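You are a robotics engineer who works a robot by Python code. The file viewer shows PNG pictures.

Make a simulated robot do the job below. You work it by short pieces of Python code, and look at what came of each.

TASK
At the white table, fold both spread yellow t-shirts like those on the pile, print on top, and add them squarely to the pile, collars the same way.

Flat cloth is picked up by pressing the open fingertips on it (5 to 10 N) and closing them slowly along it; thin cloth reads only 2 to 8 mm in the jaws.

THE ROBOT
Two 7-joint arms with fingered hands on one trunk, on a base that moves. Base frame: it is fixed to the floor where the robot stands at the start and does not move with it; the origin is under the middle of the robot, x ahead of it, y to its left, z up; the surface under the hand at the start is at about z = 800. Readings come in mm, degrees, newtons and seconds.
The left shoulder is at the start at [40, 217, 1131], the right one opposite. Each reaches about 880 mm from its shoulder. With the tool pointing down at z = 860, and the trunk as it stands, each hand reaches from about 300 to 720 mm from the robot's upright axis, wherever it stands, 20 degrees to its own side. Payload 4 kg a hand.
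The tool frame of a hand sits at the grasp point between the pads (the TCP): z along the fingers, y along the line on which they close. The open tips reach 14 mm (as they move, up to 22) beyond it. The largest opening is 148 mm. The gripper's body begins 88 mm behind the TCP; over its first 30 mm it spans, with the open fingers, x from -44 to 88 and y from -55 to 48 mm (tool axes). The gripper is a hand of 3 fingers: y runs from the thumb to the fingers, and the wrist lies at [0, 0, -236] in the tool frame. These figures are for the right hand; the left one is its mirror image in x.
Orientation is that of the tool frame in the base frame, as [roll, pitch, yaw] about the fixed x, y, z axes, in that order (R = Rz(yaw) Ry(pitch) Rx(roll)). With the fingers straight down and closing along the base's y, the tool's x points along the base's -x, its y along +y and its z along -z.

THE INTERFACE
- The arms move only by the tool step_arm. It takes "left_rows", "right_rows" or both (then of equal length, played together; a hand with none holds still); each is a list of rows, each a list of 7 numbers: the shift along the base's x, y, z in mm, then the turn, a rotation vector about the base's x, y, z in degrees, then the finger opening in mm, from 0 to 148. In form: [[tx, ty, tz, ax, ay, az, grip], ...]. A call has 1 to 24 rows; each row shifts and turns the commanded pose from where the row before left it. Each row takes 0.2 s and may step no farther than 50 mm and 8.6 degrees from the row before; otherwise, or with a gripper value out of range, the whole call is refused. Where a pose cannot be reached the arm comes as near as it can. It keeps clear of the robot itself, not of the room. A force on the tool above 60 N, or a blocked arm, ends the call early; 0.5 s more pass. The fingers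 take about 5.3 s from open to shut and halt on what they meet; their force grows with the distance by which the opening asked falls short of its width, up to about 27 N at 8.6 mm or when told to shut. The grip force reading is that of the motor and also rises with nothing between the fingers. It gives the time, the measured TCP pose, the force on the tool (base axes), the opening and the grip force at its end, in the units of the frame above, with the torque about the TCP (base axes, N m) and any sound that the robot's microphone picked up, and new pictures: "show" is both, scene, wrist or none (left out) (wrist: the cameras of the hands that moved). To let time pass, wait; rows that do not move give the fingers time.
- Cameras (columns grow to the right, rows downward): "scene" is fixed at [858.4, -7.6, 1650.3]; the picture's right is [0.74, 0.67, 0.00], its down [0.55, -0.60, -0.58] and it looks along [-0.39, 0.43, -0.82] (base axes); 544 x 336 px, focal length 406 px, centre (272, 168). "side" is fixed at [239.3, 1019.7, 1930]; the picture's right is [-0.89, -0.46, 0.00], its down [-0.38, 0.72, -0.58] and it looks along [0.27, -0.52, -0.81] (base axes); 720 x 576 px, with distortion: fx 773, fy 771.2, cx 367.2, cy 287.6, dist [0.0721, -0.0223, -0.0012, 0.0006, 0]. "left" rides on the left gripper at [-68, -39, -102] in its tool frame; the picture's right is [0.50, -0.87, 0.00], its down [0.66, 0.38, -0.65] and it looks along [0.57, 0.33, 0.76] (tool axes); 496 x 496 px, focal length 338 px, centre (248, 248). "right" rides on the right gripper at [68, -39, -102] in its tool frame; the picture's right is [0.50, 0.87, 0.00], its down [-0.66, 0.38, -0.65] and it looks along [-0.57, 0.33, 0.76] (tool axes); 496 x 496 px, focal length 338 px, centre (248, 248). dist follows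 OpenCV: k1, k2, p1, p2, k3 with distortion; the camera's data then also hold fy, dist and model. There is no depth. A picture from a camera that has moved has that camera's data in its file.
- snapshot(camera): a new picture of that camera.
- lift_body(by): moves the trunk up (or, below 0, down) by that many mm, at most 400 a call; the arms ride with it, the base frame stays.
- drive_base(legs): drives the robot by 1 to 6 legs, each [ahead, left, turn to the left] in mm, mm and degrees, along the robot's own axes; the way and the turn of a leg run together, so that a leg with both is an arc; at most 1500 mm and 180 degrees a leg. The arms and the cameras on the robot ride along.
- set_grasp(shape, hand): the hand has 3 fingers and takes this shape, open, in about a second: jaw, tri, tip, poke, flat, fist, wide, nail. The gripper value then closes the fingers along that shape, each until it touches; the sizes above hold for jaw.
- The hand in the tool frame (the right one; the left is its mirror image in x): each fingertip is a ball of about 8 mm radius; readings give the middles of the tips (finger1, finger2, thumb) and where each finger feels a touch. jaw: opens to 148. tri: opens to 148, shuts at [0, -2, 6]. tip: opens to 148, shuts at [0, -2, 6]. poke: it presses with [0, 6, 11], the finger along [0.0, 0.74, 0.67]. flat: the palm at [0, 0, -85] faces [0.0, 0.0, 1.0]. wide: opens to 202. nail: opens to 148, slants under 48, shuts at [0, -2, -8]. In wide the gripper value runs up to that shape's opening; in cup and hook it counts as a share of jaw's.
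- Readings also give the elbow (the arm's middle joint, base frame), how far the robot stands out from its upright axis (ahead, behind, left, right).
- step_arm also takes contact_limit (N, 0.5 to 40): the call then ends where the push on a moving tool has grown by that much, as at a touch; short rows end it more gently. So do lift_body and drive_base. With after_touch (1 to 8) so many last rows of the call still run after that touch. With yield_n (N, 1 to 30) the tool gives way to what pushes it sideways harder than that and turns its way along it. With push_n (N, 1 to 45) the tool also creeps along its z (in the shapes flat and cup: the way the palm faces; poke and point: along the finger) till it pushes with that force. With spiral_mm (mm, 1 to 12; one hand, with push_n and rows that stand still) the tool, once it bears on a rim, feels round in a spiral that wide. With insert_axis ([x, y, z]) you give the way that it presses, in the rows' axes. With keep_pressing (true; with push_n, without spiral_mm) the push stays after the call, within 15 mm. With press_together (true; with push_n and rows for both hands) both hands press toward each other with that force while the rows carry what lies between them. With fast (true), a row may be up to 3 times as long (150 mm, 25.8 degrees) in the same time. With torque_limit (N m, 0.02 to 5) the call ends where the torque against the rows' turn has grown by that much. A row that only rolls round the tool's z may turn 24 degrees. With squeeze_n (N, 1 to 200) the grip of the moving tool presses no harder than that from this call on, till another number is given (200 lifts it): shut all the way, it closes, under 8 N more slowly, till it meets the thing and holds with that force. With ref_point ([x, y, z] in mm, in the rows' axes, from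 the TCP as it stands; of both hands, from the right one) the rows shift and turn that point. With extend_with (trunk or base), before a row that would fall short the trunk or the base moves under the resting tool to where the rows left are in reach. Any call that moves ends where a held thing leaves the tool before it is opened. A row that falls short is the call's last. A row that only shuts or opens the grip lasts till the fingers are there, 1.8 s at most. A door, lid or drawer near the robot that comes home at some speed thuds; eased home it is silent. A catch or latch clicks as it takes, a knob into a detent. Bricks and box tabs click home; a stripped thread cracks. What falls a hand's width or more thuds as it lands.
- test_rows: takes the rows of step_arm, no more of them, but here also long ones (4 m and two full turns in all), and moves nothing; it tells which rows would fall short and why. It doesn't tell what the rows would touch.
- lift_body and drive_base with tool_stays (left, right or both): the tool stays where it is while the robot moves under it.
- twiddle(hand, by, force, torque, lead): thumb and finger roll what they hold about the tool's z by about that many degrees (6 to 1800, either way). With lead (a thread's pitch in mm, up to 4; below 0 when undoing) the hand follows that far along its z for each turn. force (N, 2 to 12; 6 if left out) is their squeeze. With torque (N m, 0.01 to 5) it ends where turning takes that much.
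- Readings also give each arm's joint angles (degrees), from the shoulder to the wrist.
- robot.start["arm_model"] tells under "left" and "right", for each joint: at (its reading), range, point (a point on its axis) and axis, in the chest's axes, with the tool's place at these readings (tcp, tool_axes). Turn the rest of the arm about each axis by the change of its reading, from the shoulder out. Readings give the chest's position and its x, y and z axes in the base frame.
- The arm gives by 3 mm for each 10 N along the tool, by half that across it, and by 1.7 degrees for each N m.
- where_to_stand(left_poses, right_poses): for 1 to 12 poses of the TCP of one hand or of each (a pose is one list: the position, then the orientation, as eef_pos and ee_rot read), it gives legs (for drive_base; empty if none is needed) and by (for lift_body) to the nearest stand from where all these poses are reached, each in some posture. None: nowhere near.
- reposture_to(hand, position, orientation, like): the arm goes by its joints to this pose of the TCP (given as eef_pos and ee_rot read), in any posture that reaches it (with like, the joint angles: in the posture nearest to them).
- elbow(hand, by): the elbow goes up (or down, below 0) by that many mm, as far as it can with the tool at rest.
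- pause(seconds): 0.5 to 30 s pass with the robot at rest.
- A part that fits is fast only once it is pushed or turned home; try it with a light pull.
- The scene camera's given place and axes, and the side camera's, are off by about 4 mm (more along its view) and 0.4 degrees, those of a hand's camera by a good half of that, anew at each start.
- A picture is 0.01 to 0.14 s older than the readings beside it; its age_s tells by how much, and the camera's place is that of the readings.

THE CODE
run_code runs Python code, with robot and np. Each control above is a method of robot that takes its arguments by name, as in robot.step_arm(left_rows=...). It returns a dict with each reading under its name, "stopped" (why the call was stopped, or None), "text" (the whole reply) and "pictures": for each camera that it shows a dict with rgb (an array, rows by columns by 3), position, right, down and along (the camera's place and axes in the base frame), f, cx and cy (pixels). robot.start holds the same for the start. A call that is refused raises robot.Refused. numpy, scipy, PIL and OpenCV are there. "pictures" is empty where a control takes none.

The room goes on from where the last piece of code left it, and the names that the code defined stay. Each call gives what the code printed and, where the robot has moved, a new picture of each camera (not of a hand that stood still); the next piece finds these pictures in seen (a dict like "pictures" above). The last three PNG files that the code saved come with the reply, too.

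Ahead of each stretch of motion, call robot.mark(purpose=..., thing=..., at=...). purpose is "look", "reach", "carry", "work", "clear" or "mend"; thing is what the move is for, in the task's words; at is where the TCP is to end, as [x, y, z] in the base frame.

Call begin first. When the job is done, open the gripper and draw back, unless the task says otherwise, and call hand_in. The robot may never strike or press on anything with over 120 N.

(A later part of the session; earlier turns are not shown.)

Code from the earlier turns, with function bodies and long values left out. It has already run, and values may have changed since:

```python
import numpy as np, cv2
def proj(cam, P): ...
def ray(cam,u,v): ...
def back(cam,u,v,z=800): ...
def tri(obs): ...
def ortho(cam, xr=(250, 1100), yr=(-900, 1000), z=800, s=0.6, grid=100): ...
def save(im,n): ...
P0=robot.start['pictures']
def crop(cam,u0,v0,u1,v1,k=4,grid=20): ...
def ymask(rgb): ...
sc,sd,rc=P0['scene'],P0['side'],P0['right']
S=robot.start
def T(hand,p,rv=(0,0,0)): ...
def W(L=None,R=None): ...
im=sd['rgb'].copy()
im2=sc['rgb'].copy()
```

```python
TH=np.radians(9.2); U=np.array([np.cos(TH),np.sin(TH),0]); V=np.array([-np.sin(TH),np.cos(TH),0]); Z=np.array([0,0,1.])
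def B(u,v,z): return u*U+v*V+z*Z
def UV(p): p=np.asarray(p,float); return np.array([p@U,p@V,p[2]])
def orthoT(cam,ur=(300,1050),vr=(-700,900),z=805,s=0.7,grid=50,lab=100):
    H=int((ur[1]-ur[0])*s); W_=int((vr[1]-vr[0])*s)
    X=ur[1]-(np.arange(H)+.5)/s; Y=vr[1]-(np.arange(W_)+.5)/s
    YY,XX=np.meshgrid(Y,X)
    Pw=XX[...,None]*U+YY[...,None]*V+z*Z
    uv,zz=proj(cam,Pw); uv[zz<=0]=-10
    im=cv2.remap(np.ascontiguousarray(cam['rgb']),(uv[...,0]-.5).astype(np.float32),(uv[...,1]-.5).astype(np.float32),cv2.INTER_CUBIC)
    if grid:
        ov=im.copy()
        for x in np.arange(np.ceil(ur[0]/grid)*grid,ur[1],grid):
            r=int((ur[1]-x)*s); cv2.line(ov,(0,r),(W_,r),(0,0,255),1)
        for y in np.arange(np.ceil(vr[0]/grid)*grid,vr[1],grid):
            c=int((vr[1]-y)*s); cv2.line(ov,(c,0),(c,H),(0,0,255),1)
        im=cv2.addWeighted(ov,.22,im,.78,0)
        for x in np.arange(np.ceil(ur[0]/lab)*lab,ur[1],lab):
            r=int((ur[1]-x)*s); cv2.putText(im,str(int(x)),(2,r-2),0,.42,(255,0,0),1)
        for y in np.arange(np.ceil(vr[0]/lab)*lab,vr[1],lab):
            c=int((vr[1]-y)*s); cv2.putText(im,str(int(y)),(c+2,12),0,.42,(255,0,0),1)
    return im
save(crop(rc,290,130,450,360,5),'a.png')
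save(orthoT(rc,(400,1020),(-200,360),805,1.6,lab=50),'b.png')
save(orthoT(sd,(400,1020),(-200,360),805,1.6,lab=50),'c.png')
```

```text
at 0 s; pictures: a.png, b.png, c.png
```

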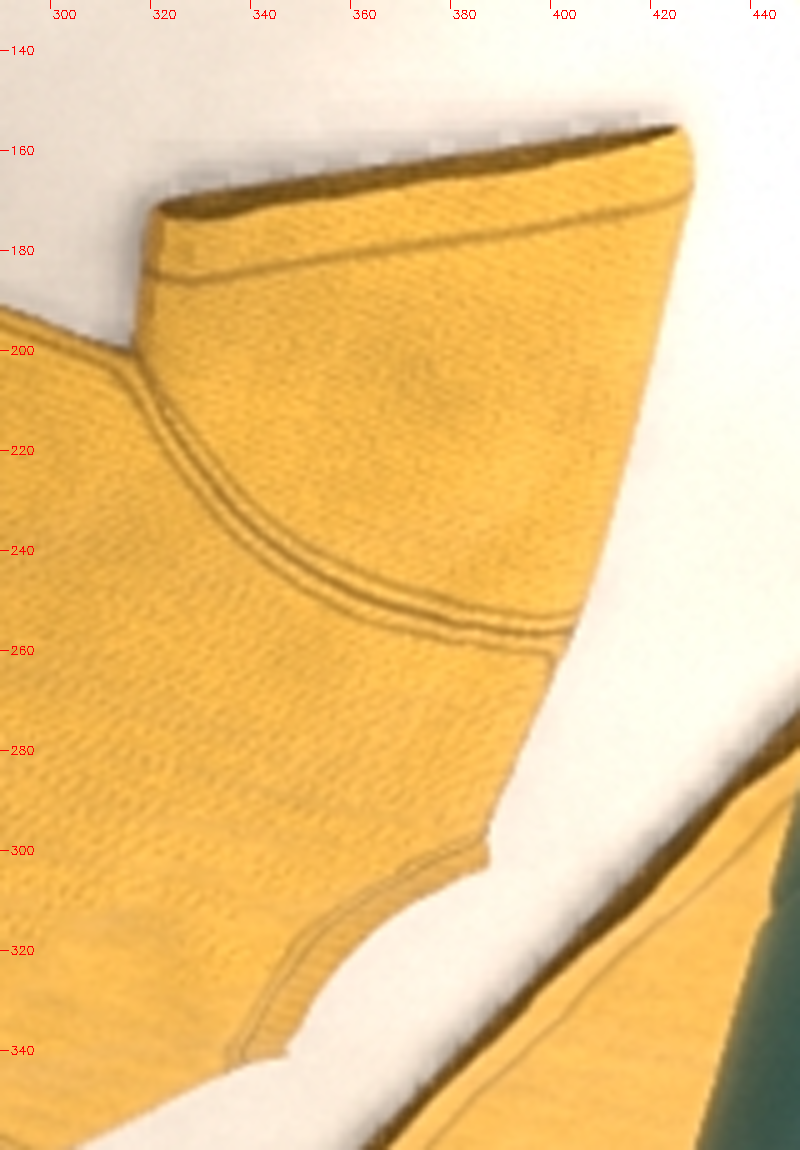

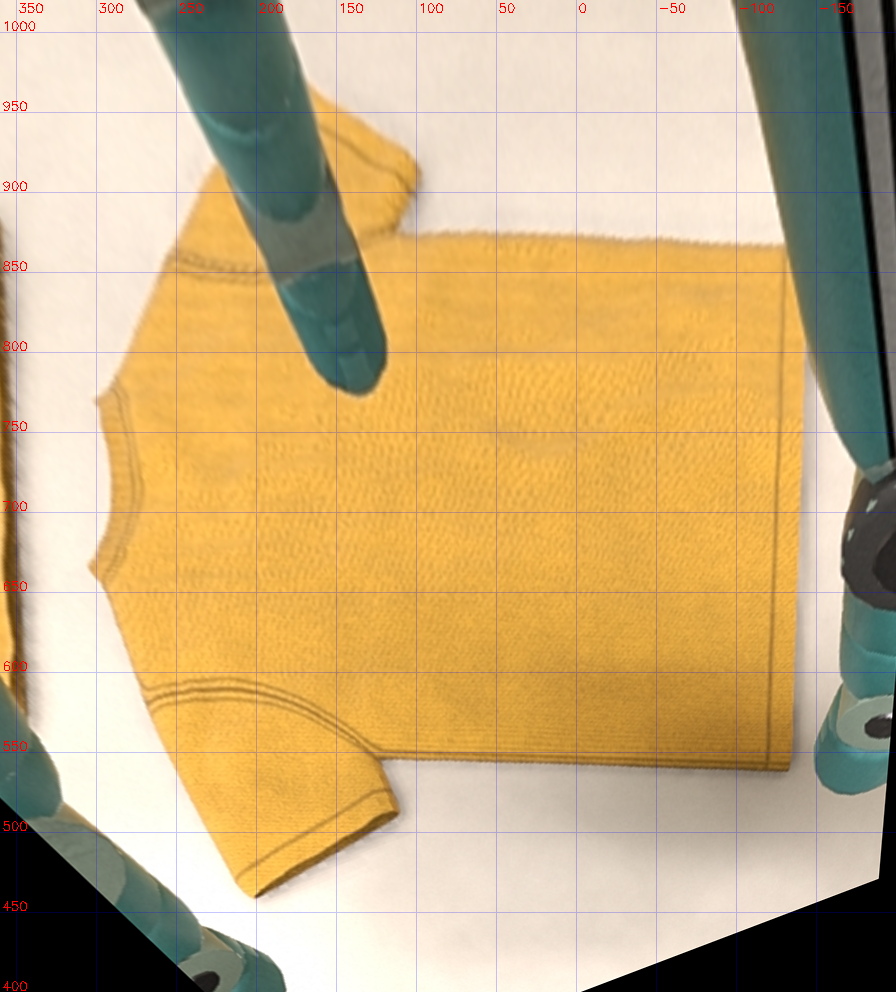

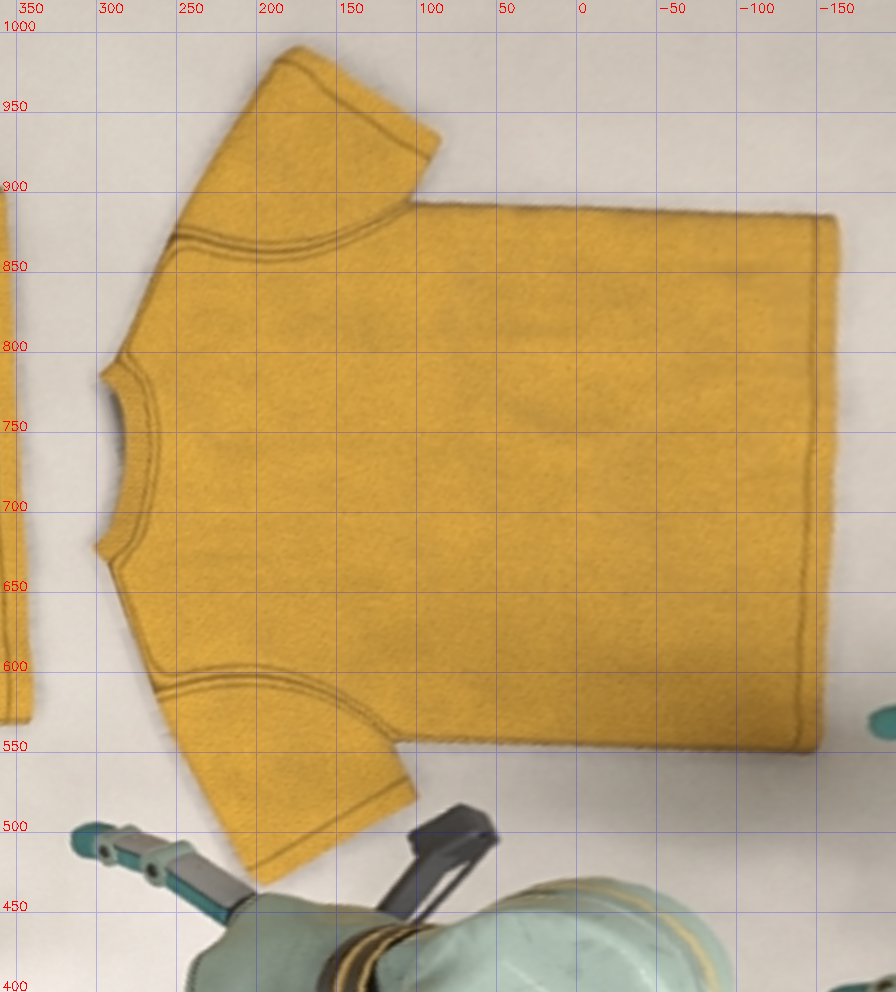

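```python
from scipy.spatial.transform import Rotation as Rot
def Rm(rpy): return Rot.from_euler('xyz',rpy,degrees=True)
def tips(r,h): return np.array(r[h+'_eef_pos'])+Rm(r[h+'_ee_rot']).apply(np.array(r[h+'_fingertips']))
def mark_pts(cam,pts,k=8,w=14):
    tiles=[]
    for p in pts:
        uv,_=proj(cam,p); u,v=uv
        M=np.array([[k,0,-(u-.5-w)*k],[0,k,-(v-.5-w)*k]],float)
        t=cv2.warpAffine(np.ascontiguousarray(cam['rgb']),M,(2*w*k,2*w*k),flags=cv2.INTER_CUBIC)
        cv2.drawMarker(t,(w*k,w*k),(255,0,0),0,12,1); cv2.putText(t,'%.1f,%.1f'%(u,v),(3,14),0,.45,(255,0,0),1); tiles.append(t)
    return np.hstack(tiles)
tp=np.vstack([tips(S,'left'),tips(S,'right')]); print(tp.round(1))
save(np.vstack([mark_pts(sd,tp),mark_pts(sc,tp)]),'a.png')
save(orthoT(sc,(400,1020),(-200,900),805,1.2,lab=50),'b.png')
save(orthoT(sd,(400,1020),(-200,900),805,1.2,lab=50),'c.png')
```

```text
[[ 392.9  514.8 1031.9]
 [ 251.6  514.9 1031.5]
 [ 322.1  390.8 1030.7]
 [ 376.3  118.7 1016.6]
 [ 516.9  118.4 1016.7]
 [ 446.7   -3.8 1017.2]]
at 0 s; pictures: a.png, b.png, c.png
```

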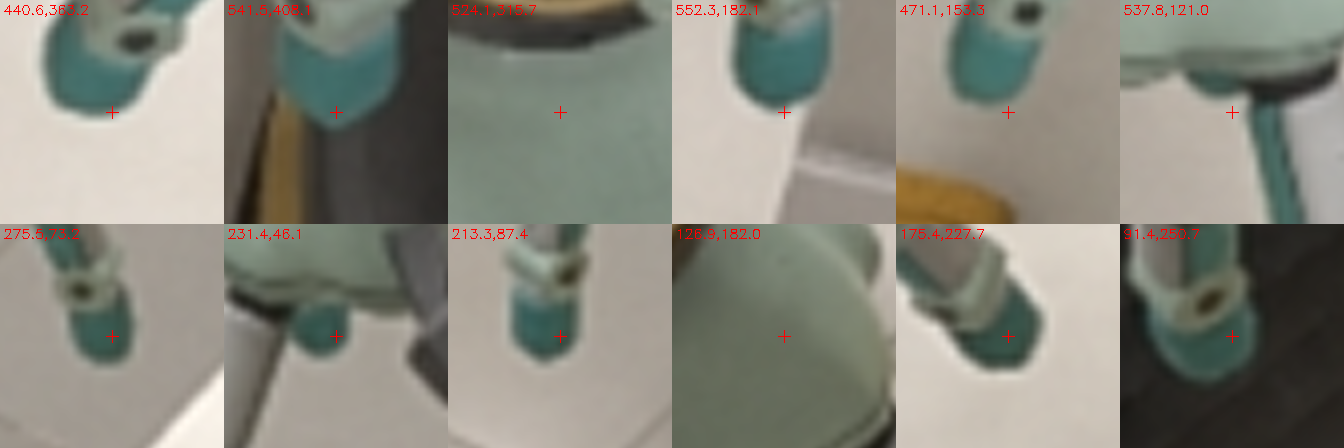

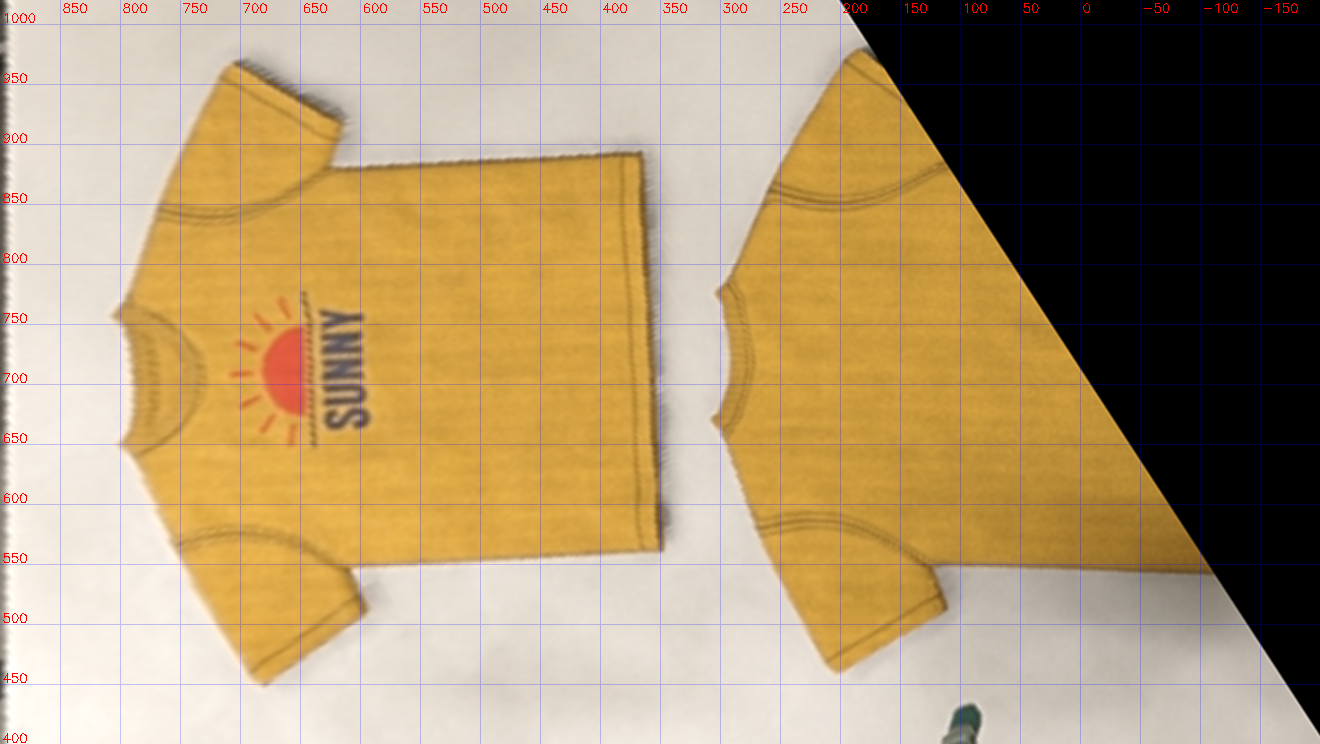

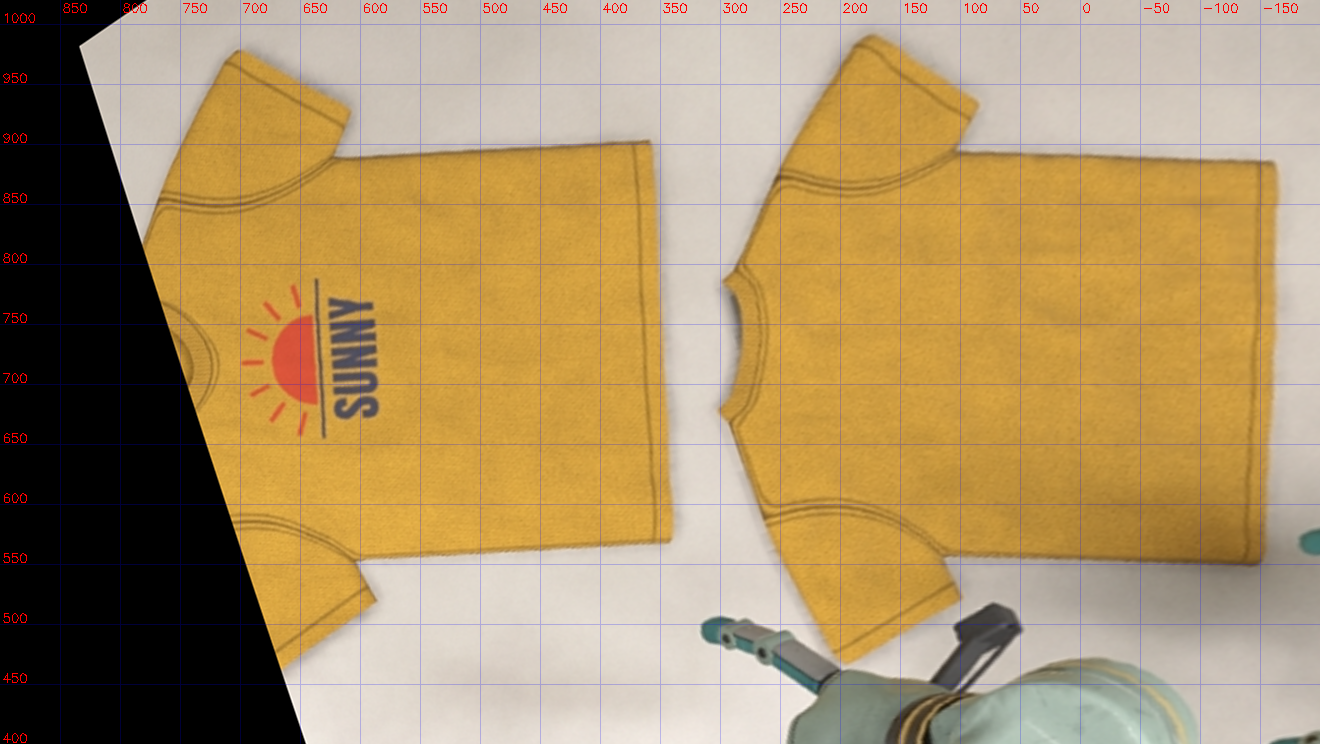

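```python
from scipy.optimize import least_squares
def o2px(cam,c,r,u1,v1,s,z=805): return proj(cam,B(u1-r/s,v1-c/s,z))[0]
def f_sc(c,r): return ('scene',o2px(sc,c,r,1020,900,1.2))
def f_sd(c,r): return ('side',o2px(sd,c,r,1020,900,1.2))
def f_rc(c,r): return ('right',o2px(rc,c,r,1020,360,1.6))
obs=[[f_sc(304,292),f_sd(317,279)],[f_sc(315,447),f_sd(325,437)],[f_sc(622,157),f_sd(634,144)],[f_sc(641,550),f_sd(656,541)],
[f_sc(223,78),f_sd(226,63)],[f_sc(333,171),f_sd(337,159)],[f_sc(347,569),f_sd(356,560)],[f_sc(158,209),f_sd(160,199)],
[f_sc(715,293),f_sd(722,280),f_rc(95,402)],[f_sc(711,420),f_sd(719,410),f_rc(88,566)],
[f_sc(770,187),f_sd(781,176),f_rc(176,257)],[f_sc(756,527),f_sd(764,517),f_rc(147,703)],
[f_sc(932,566),f_sd(946,555),f_rc(381,757)],[f_sc(827,664),f_sd(837,654),f_rc(236,879)],
[f_sd(1247,562),f_rc(767,768)],[f_sd(1258,163),f_rc(785,246)],[f_sd(957,151),f_rc(392,233)],[f_sc(942,596),f_sd(955,583),f_rc(392,790)]]
known=[('side',tp[0],(438.1,357.7)),('side',tp[1],(541.3,401.5)),('side',tp[3],(551.9,175.9)),('side',tp[4],(468.6,147.1)),('side',tp[5],(536,114.8)),
('scene',tp[0],(274.4,73.2)),('scene',tp[1],(229.4,45.3)),('scene',tp[2],(211.3,86.7)),('scene',tp[4],(174.8,227.2)),('scene',tp[5],(87.8,250.3))]
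def adj(cam,d):
    c=dict(cam); A=np.stack([cam['right'],cam['down'],cam['along']],1)
    c['position']=cam['position']+A@d[:3]
    A2=A@Rot.from_rotvec(d[3:],degrees=True).as_matrix()
    c['right'],c['down'],c['along']=A2.T; return c
names=['scene','side','right']
def res(x):
    cams={n:adj(P0[n],x[6*i:6*i+6]) for i,n in enumerate(names)}
    zt=x[18]; R_=[]
    for j,o in enumerate(obs):
        p=np.array([x[19+2*j],x[20+2*j],zt])
        for n,uv in o: R_+=list((proj(cams[n],p)[0]-uv)/0.8)
    for n,p,uv in known: R_+=list((proj(cams[n],p)[0]-uv)/1.0)
    for i,k in enumerate([1,1,.6]): R_+=list(x[6*i:6*i+6]/(k*np.array([3,3,6,.35,.35,.35])))
    return np.array(R_)
x0=np.r_[np.zeros(18),805,np.concatenate([back(P0[o[0][0]],*o[0][1],805)[:2] for o in obs])]
sol=least_squares(res,x0); print(sol.x[:18].reshape(3,6).round(2),sol.x[18],np.sqrt(np.mean(sol.fun**2)))
CAL={n:sol.x[6*i:6*i+6] for i,n in enumerate(names)}
def C(pics,n): return adj(pics[n],CAL[n]) if n in CAL else pics[n]
for j in range(len(obs)): print(j,UV([sol.x[19+2*j],sol.x[20+2*j],0])[:2].round(0),end='; ')
save(orthoT(C(P0,'side'),(350,1050),(-700,400),sol.x[18],1.2,lab=50),'c.png')
```

```text
[[-0.47  0.98  2.22  0.    0.23  0.01]
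 [-0.02  1.38  3.92 -0.36  0.13  0.15]
 [-1.03  1.54 -4.18 -0.22  0.06 -0.06]] 805.1303525973002 0.6269039249336279
0 [781. 643.]; 1 [651. 636.]; 2 [892. 381.]; 3 [564. 364.]; 4 [960. 717.]; 5 [881. 625.]; 6 [549. 611.]; 7 [849. 771.]; 8 [778. 307.]; 9 [672. 310.]; 10 [867. 257.]; 11 [584. 272.]; 12 [550. 124.]; 13 [471. 214.]; 14 [ 543. -122.]; 15 [ 874. -133.]; 16 [884. 116.]; 17 [528. 116.];
at 0 s; pictures: c.png
```

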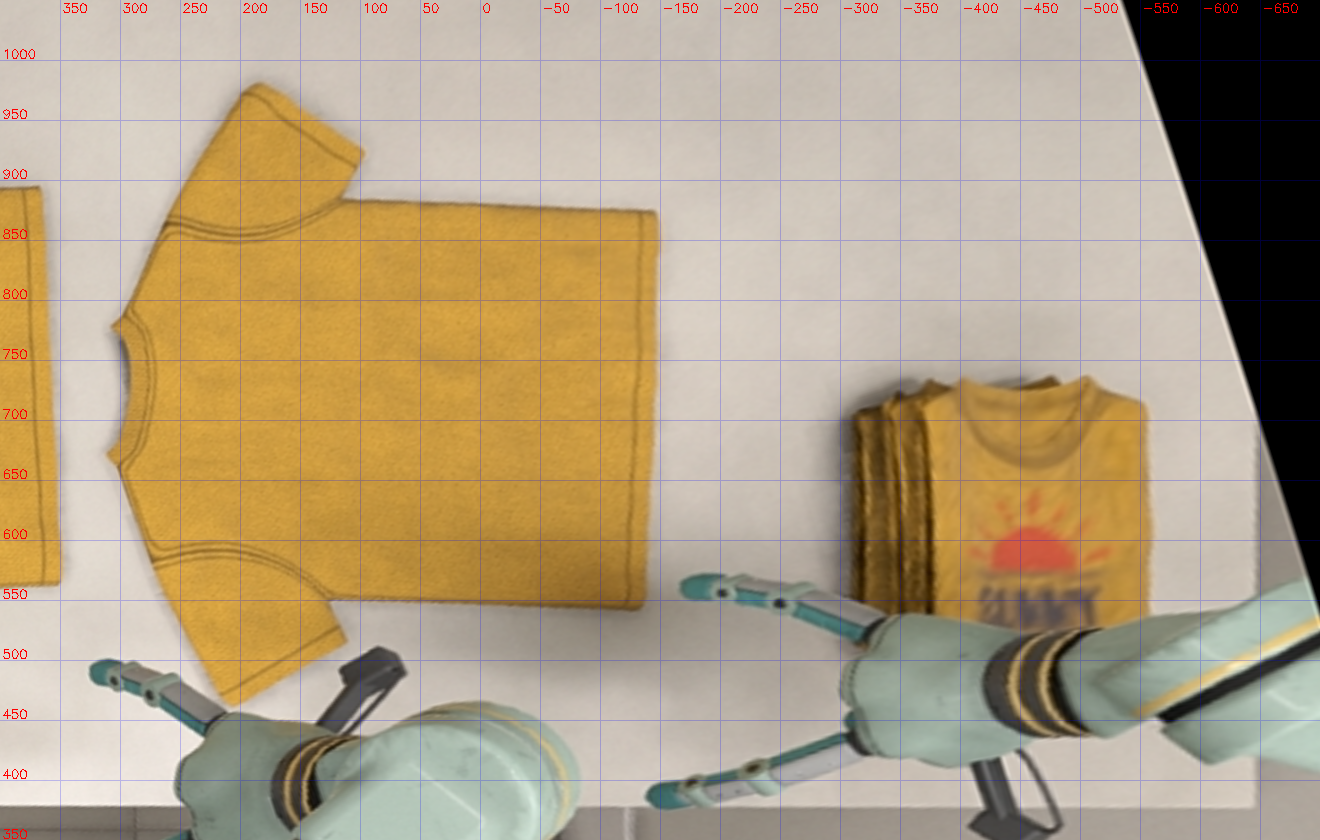

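```python
from scipy.spatial.transform import Slerp
from scipy.interpolate import PchipInterpolator
ST=dict(S)
R0=Rm([180,0,180])
def ori(yaw,tilt=0,az=0):
    # yaw about z from the start orientation; tilt = wrist leans toward base azimuth az
    d=np.array([np.cos(np.radians(az)),np.sin(np.radians(az)),0])
    return Rot.from_rotvec(np.cross(Z,d)*tilt,degrees=True)*Rot.from_euler('z',yaw,degrees=True)*R0
GR={'left':148.,'right':148.}
def cur(h): return np.array(ST[h+'_eef_pos'],float),Rm(ST[h+'_ee_rot']),GR[h]
def mkrows(way,step=35,astep=7,gstep=6,nmin=1,smooth=True):
    # way: {hand:[(pos,Rot,grip),...]} equal lengths -> rows for each hand
    W_={h:[cur(h)]+[(np.array(p,float),r,g) for p,r,g in w] for h,w in way.items()}
    n=len(next(iter(W_.values())))
    cost=[max(max(np.linalg.norm(w[i+1][0]-w[i][0])/step,np.degrees((w[i+1][1]*w[i][1].inv()).magnitude())/astep,abs(w[i+1][2]-w[i][2])/gstep,1e-3) for w in W_.values()) for i in range(n-1)]
    t=np.r_[0,np.cumsum(cost)]; N=max(nmin,int(np.ceil(t[-1]))); ts=np.linspace(0,t[-1],N+1); ts[-1]=t[-1]
    out={}
    for h,w in W_.items():
        Pp=np.array([x[0] for x in w])
        Ps=PchipInterpolator(t,Pp)(ts) if smooth and n>2 else np.stack([np.interp(ts,t,Pp[:,k]) for k in range(3)],1)
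        Rs=Slerp(t,Rot.concatenate([x[1] for x in w]))(ts); Gs=np.interp(ts,t,[x[2] for x in w])
        out[h+'_rows']=[[*(Ps[i+1]-Ps[i]),*(Rs[i+1]*Rs[i].inv()).as_rotvec(degrees=True),float(Gs[i+1])] for i in range(N)]
    return out
def rep(r,hs=('left','right')):
    print('t',r['time_s'],'stopped',r['stopped'],'base',r.get('robot x, y, heading'))
    for h in hs:
        print(' ',h,'uvz',UV(r[h+'_eef_pos']).round(1),'rot',r[h+'_ee_rot'],'F',r[h+'_contact_force'],'w',r[h+'_width'],'gf',r[h+'_grasp_force'],'elb',r[h+'_elbow'],'q',r[h+'_joint angles'])
def upd(r):
    ST.update({k:v for k,v in r.items() if k!='pictures'}); return r
def play(rows,**kw):
    N=len(next(iter(rows.values())))
    for i in range(0,N,24):
        part={k:[[float(x) for x in row] for row in v[i:i+24]] for k,v in rows.items()}
        r=upd(robot.step_arm(**part,**kw))
        for k,v in part.items(): GR[k[:-5]]=v[-1][6]
        if r['stopped']: print('STOPPED',r['text']); break
    return r
def go(way,step=35,astep=7,gstep=6,nmin=1,smooth=True,**kw):
    r=play(mkrows(way,step,astep,gstep,nmin,smooth),**kw); rep(r,way.keys()); return r
def test(way,shift=(0,0,0)):
    rows={}
    for h,w in way.items():
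        w=[cur(h)]+[(np.array(p,float)-np.array(shift),r,g) for p,r,g in w]
        rows[h+'_rows']=[[*map(float,w[i+1][0]-w[i][0]),*map(float,(w[i+1][1]*w[i][1].inv()).as_rotvec(degrees=True)),float(w[i+1][2])] for i in range(len(w)-1)]
    t=robot.test_rows(**rows)['text']; print('\n'.join(l for l in t.split('\n') if 'fingertips' not in l))
# shirt A frame
def frame(o,c):
    o=B(*o,0); a=B(*c,0)-o; a/=np.linalg.norm(a); w=np.cross(a,Z)
    return (lambda ww,aa,z: o+ww*w+aa*a+z*Z),np.degrees(np.arctan2(w[1],w[0]))
FA,azA=frame((708.5,-141),(725,308)); print(azA)
pR=FA(-165.5+4+29,34,0); pL=FA(*(np.array([-260.5,336])+44*np.array([.526,-.851])+33*np.array([.851,.526])),0)
print(pL,pR,UV(pL),UV(pR))
wA=FA(1,0,0)-FA(0,0,0)
yL,yR=-51,-83
way={'left':[(pL+850*Z,ori(yL),42),(pL+820*Z,ori(yL),42),(pL-125*wA+850*Z,ori(yL),0),(pL-5*wA+930*Z,ori(yL,10,7),0)],
     'right':[(pR+850*Z,ori(yR),42),(pR+820*Z,ori(yR),42),(pR-125*wA+835*Z,ori(yR),0),(pR-80*wA+860*Z,ori(yR,10,7),0)]}
test(way)
way2={'left':[(pL-5*wA+930*Z,ori(yL,10,7),0),(pL+110*wA+830*Z,ori(yL,40,7),0)],'right':[(pR-80*wA+860*Z,ori(yR,10,7),0),(pR-45*wA+830*Z,ori(yR,40,7),0)]}
test(way2,(125,20,0))
```

```text
7.0954228358225295
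[475.23655088 261.73441645   0.        ] [586.24424672  -8.53746221   0.        ] [510.96964323 182.3861501    0.        ] [ 577.33797653 -102.157065      0.        ]
every row is in reach
every row is in reach
at 0 s; pictures: scene, side
```

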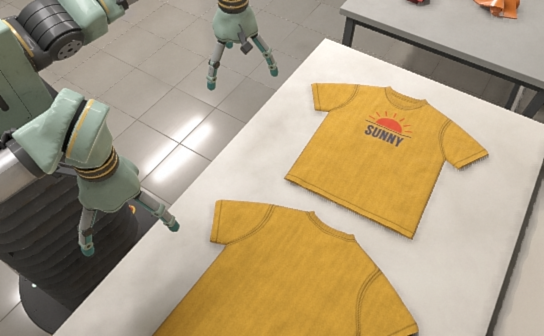

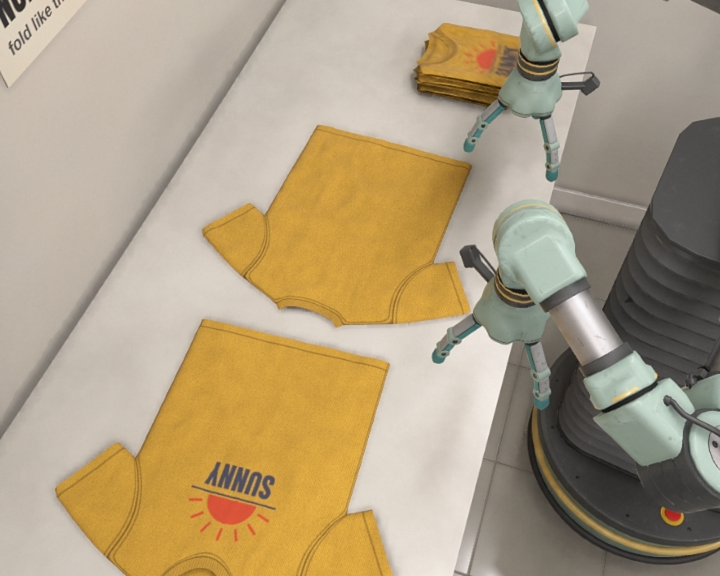

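```python
robot.mark(purpose='reach',thing='print-down yellow t-shirt: near sleeve and hem corner',at=(pL+820*Z).tolist())
r=go({'left':[(pL+900*Z,ori(yL),56)],'right':[(pR+900*Z,ori(yR),56)]},gstep=5.6)
print(r['left_fingertips'],r['right_fingertips'])
```

```text
t 5.0 stopped None base [-4.0, -2.0, -0.1]
  left uvz [510.3 182.5 900.9] rot [-179.8, 0.1, 129.1] F [0.0, 0.1, -0.5] w 55.9 gf 0.0 elb [295.0, 470.0, 1204.0] q [108.6, 48.0, -115.1, 108.2, -108.2, 90.2, -111.1]
  right uvz [ 575.5 -103.2  901.9] rot [180.0, 0.1, 96.9] F [-0.3, 0.4, -0.1] w 55.6 gf 0.1 elb [404.0, -226.0, 1174.0] q [97.9, 6.0, -103.8, 64.8, 132.4, -98.1, 80.0]
[[-31.0, 17.3, 6.8], [30.9, 18.0, 6.3], [0.4, -36.2, 5.8]] [[30.4, 18.3, 6.1], [-29.9, 18.4, 6.2], [0.6, -35.6, 5.8]]
at 5 s; pictures: scene, right, left, side
```

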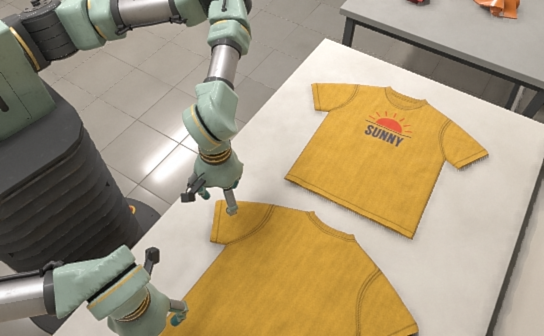

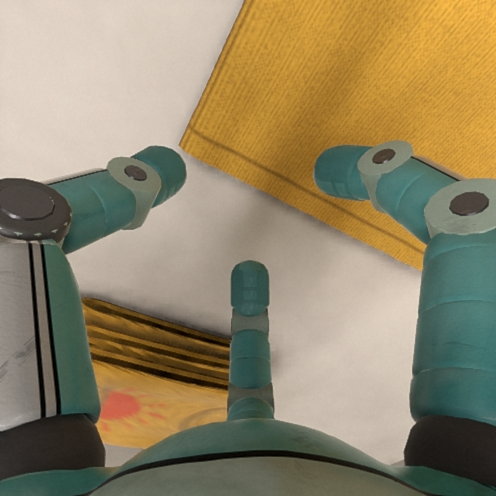

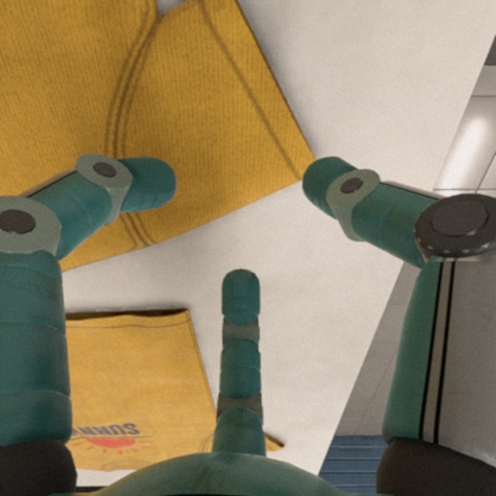

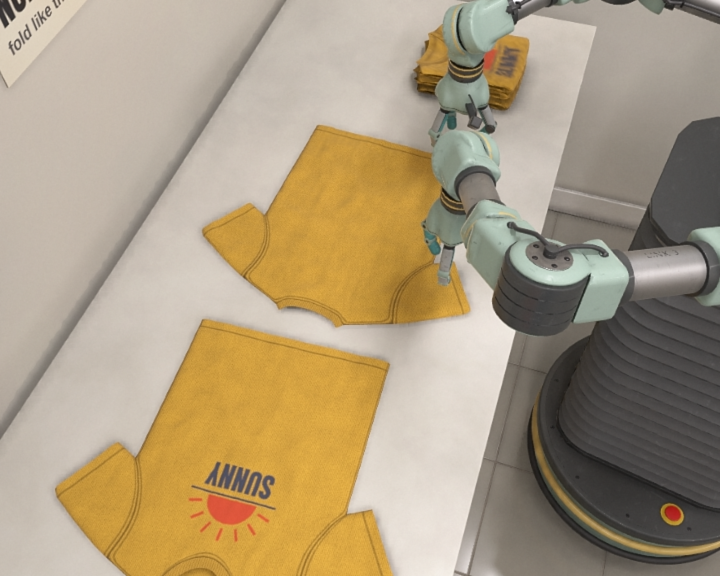

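```python
P1=seen
s1=C(P1,'side'); s0=C(P0,'side'); r1=C(P1,'right'); l1=P1['left']
comb=dict(s0); im=s0['rgb'].copy(); im[:,490:]=s1['rgb'][:,490:]; comb['rgb']=im
save(crop(comb,405,10,545,120,8,10),'a.png')
save(crop(r1,70,280,290,460,5,20),'b.png')
save(np.hstack([orthoT(r1,(480,680),(-200,0),805,3,10,50),orthoT(l1,(420,620),(80,280),805,3,10,50)]),'c.png')
```

```text
at 5 s; pictures: a.png, b.png, c.png
```

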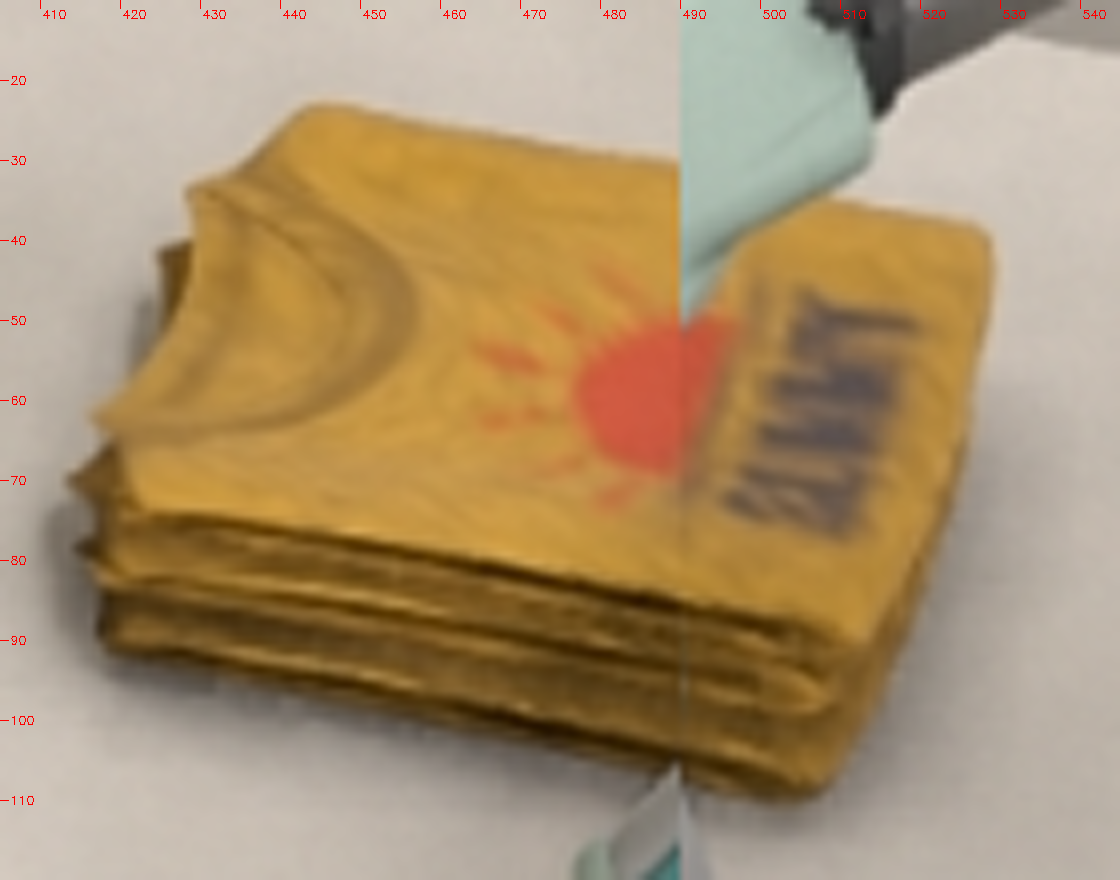

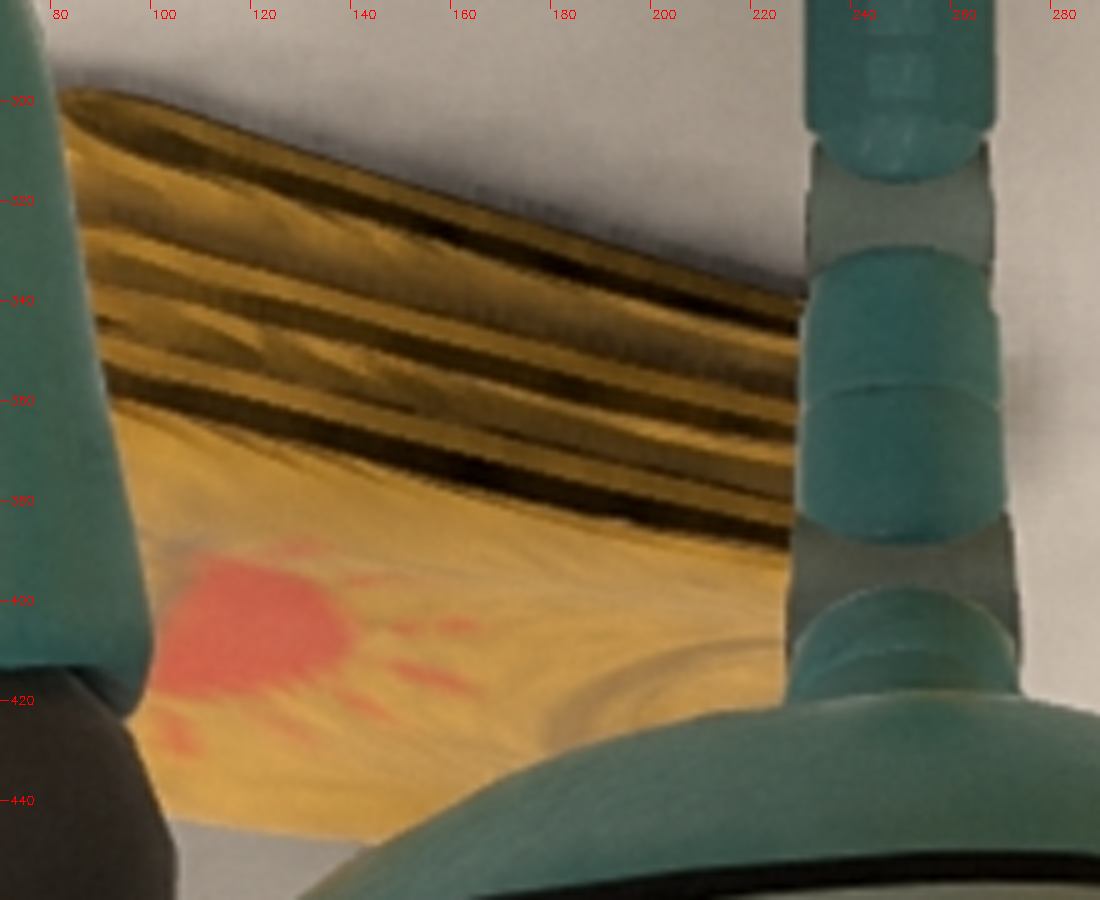

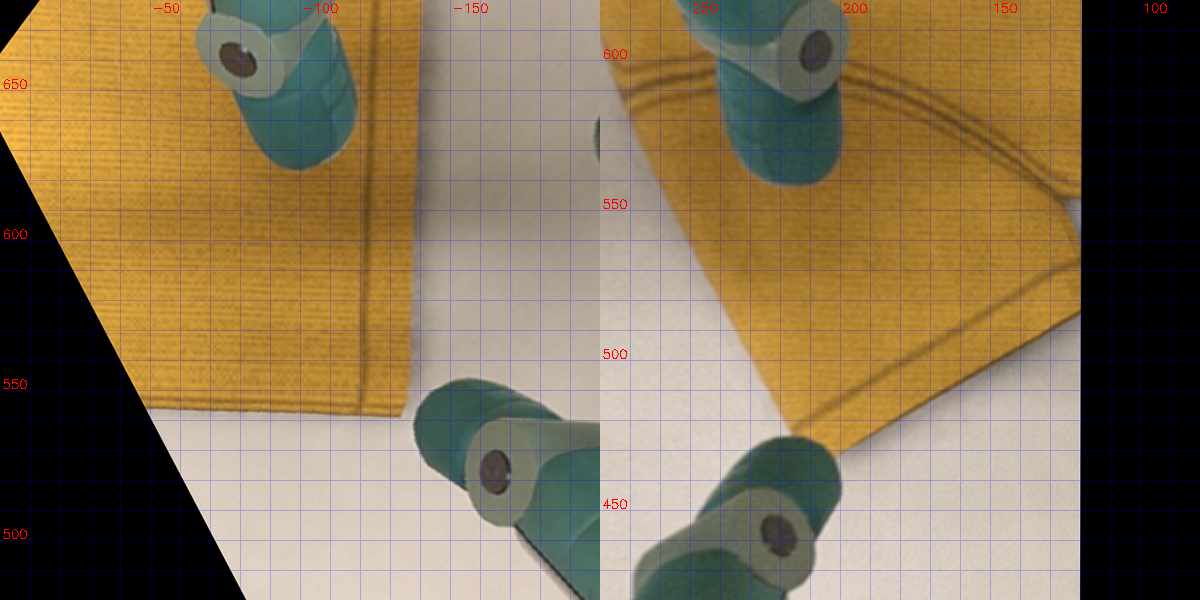

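```python
for o in [[(s0,476.5,59.5),(r1,141,407)],[(s0,457,49),(r1,180,427)],[(s0,468,62.5),(r1,161,405)],[(s0,468,54.5),(r1,157,415)]]:
    p,e=tri(o); print(UV(p).round(1),np.round(e,1))
for z in (845,850,855):
    print(z,[UV(back(s0,u,v,z))[:2].round(0).tolist() for u,v in [(416.5,62),(428,33.5),(444,22.5),(529,39),(512,90),(422,73.5)]])
print('bottom',[UV(back(s0,u,v,803))[:2].round(0).tolist() for u,v in [(417,90),(460,99),(505,110),(510,107)]],[UV(back(r1,u,v,802))[:2].round(0).tolist() for u,v in [(85,298),(160,319),(230,339)]])
print('top left edge, hand cam',[UV(back(r1,u,v,850))[:2].round(0).tolist() for u,v in [(93,360),(160,377),(227,390)]],'right edge',[UV(back(r1,u,v,850))[:2].round(0).tolist() for u,v in [(105,443),(143,449)]])
```

```text
[ 601.4 -386.4  856.3] [0.5 0.5]
[ 647.9 -398.1  863.1] [0.7 0.7]
[ 616.2 -368.3  858.5] [1. 1.]
[ 622.1 -397.3  856. ] [0.1 0.1]
845 [[723.0, -354.0], [726.0, -454.0], [702.0, -502.0], [511.0, -502.0], [510.0, -329.0], [702.0, -322.0]]
850 [[722.0, -348.0], [724.0, -447.0], [701.0, -495.0], [510.0, -495.0], [510.0, -323.0], [700.0, -316.0]]
855 [[720.0, -341.0], [723.0, -440.0], [699.0, -488.0], [510.0, -488.0], [509.0, -317.0], [699.0, -310.0]]
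bottom [[709.0, -317.0], [614.0, -318.0], [515.0, -313.0], [507.0, -326.0]] [[516.0, -316.0], [587.0, -314.0], [663.0, -312.0]]
top left edge, hand cam [[542.0, -331.0], [603.0, -332.0], [668.0, -325.0]] right edge [[593.0, -520.0], [641.0, -518.0]]
at 5 s; pictures: none, as the robot has not moved
```

```python
r=go({'left':[(pL+824*Z,ori(yL),42)],'right':[(pR+824*Z,ori(yR),42)]},step=18)
def pinch(hands,g0,push=7,nwait=6,dg=4.2,tail=2):
    gs=[g0]*nwait+list(np.linspace(g0,0,int(round(g0/dg))+1)[1:])+[0]*tail
    rows={h+'_rows':[[0,0,0,0,0,0,float(g)] for g in gs] for h in hands}
    assert len(gs)<=24
    r=play(rows,push_n=push); rep(r,hands); return r
r=pinch(['left','right'],42); print(r['text'])
```

```text
t 6.7 stopped None base [-4.0, -2.0, -0.1]
  left uvz [509.9 182.2 824. ] rot [179.8, 0.1, 129.1] F [0.2, -0.2, 0.0] w 40.0 gf 0.1 elb [307.0, 466.0, 1160.0] q [99.1, 47.2, -116.3, 107.2, -113.8, 82.1, -105.7]
  right uvz [ 577.5 -101.9  823.9] rot [-179.9, 0.2, 96.9] F [-0.3, 0.2, -0.7] w 41.7 gf 0.1 elb [406.0, -219.0, 1122.0] q [89.8, 4.9, -104.6, 62.1, 123.8, -91.8, 77.0]
t 12.4 stopped None base [-4.0, -2.0, -0.1]
  left uvz [509.4 181.9 813.3] rot [179.9, 0.2, 129.1] F [-0.5, 0.3, 6.5] w 14.6 gf 27.6 elb [309.0, 465.0, 1153.0] q [97.5, 46.9, -116.3, 106.4, -114.3, 80.9, -105.4]
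  right uvz [ 577.  -101.5  812.7] rot [180.0, 0.1, 96.9] F [-2.2, -0.6, 7.0] w 16.7 gf 26.6 elb [406.0, -216.0, 1113.0] q [88.4, 4.5, -104.5, 61.0, 122.6, -91.1, 76.2]
time_s: 12.4
left_eef_pos: [473.8, 261.0, 813.3]
left_ee_rot: [179.9, 0.2, 129.1]
left_contact_force: [-0.5, 0.3, 6.5]
left_mean force: [0.07, 0.02, 5.55]
left_wrist_torque: [-0.03, 0.06, 0.01]
left_width: 14.6
left_grasp_force: 27.6
left_shape: jaw
left_fingertips: [[-6.6, 5.2, 2.2], [4.8, 4.0, 0.6], [0.1, -10.4, 3.3]]
left_joint angles: [97.5, 46.9, -116.3, 106.4, -114.3, 80.9, -105.4]
left_elbow: [309.0, 465.0, 1153.0]
right_eef_pos: [585.8, -7.9, 812.7]
right_ee_rot: [180.0, 0.1, 96.9]
right_contact_force: [-2.2, -0.6, 7.0]
right_mean force: [-0.57, 0.14, 5.53]
right_wrist_torque: [-0.02, -0.07, 0.0]
right_width: 16.7
right_grasp_force: 26.6
right_shape: jaw
right_fingertips: [[7.8, 3.8, 1.9], [-7.6, 4.2, 2.3], [-0.5, -9.3, 2.8]]
right_joint angles: [88.4, 4.5, -104.5, 61.0, 122.6, -91.1, 76.2]
right_elbow: [406.0, -216.0, 1113.0]
left joints allow a turn about the tool's z of: [70.0, -310.0]
right joints allow a turn about the tool's z of: [120.0, -260.0]
trunk travel left (down, up): [-302.0, 204.0]
robot x, y, heading: [-4.0, -2.0, -0.1]
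stands out: [640.0, 280.0, 540.0, 290.0]
chest position: [3.8, 1.1, 1130.5]
chest axes: [[1.0, 0.0, -0.0033], [0.0, 1.0, -0.001], [0.0033, 0.001, 1.0]]
at 12 s; pictures: scene, right, left, side
```

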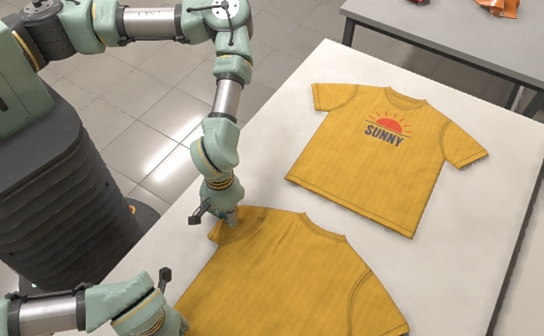

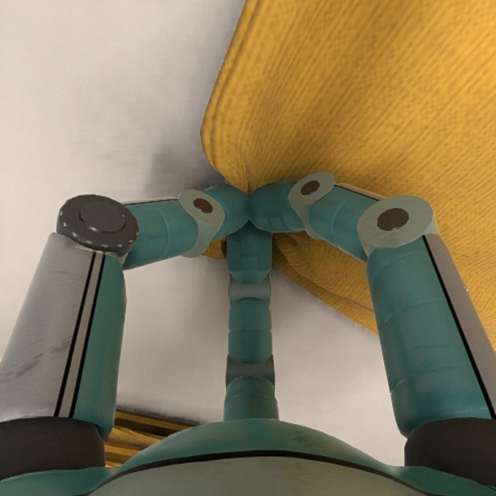

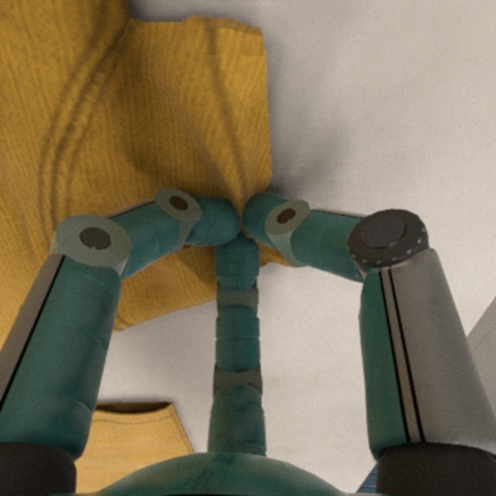

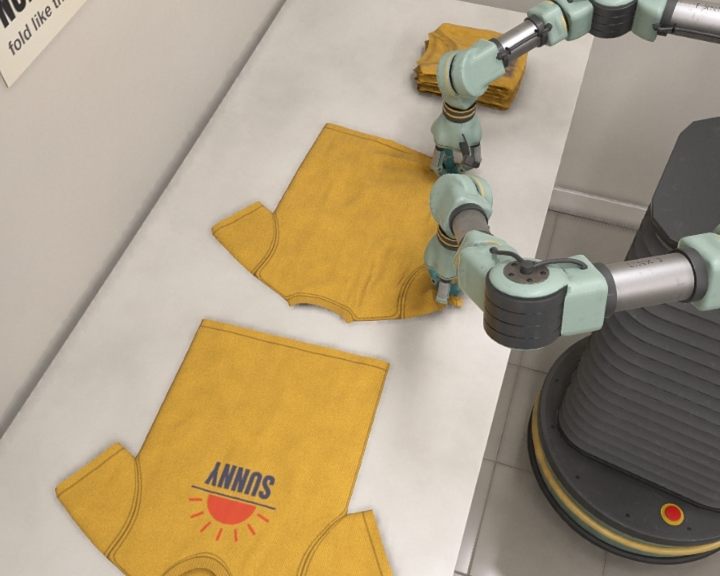

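```python
save(orthoT(C(seen,'side'),(350,1020),(-200,360),805,1.4,lab=50),'a.png')
robot.mark(purpose='work',thing='print-down yellow t-shirt: draw it nearer and fold the near side',at=(pL-100*wA+845*Z).tolist())
r=go({'left':[(pL-8*wA+830*Z,ori(yL),0),(pL-45*wA+842*Z,ori(yL),0)],'right':[(pR-8*wA+828*Z,ori(yR),0),(pR-45*wA+835*Z,ori(yR),0)]},step=10)
```

```text
t 14.2 stopped None base [-4.0, -2.0, -0.1]
  left uvz [467.  184.4 839.4] rot [179.9, -0.3, 129.0] F [0.7, -0.7, 0.3] w 14.6 gf 27.0 elb [291.0, 481.0, 1169.0] q [101.6, 50.4, -116.5, 117.5, -116.4, 84.7, -99.7]
  right uvz [ 532.  -101.1  831.1] rot [180.0, 0.1, 96.8] F [0.5, 0.7, -0.6] w 13.4 gf 26.9 elb [405.0, -252.0, 1138.0] q [92.4, 10.1, -106.1, 78.5, 121.7, -89.4, 86.9]
at 14 s; pictures: scene, right, left, side, a.png
```

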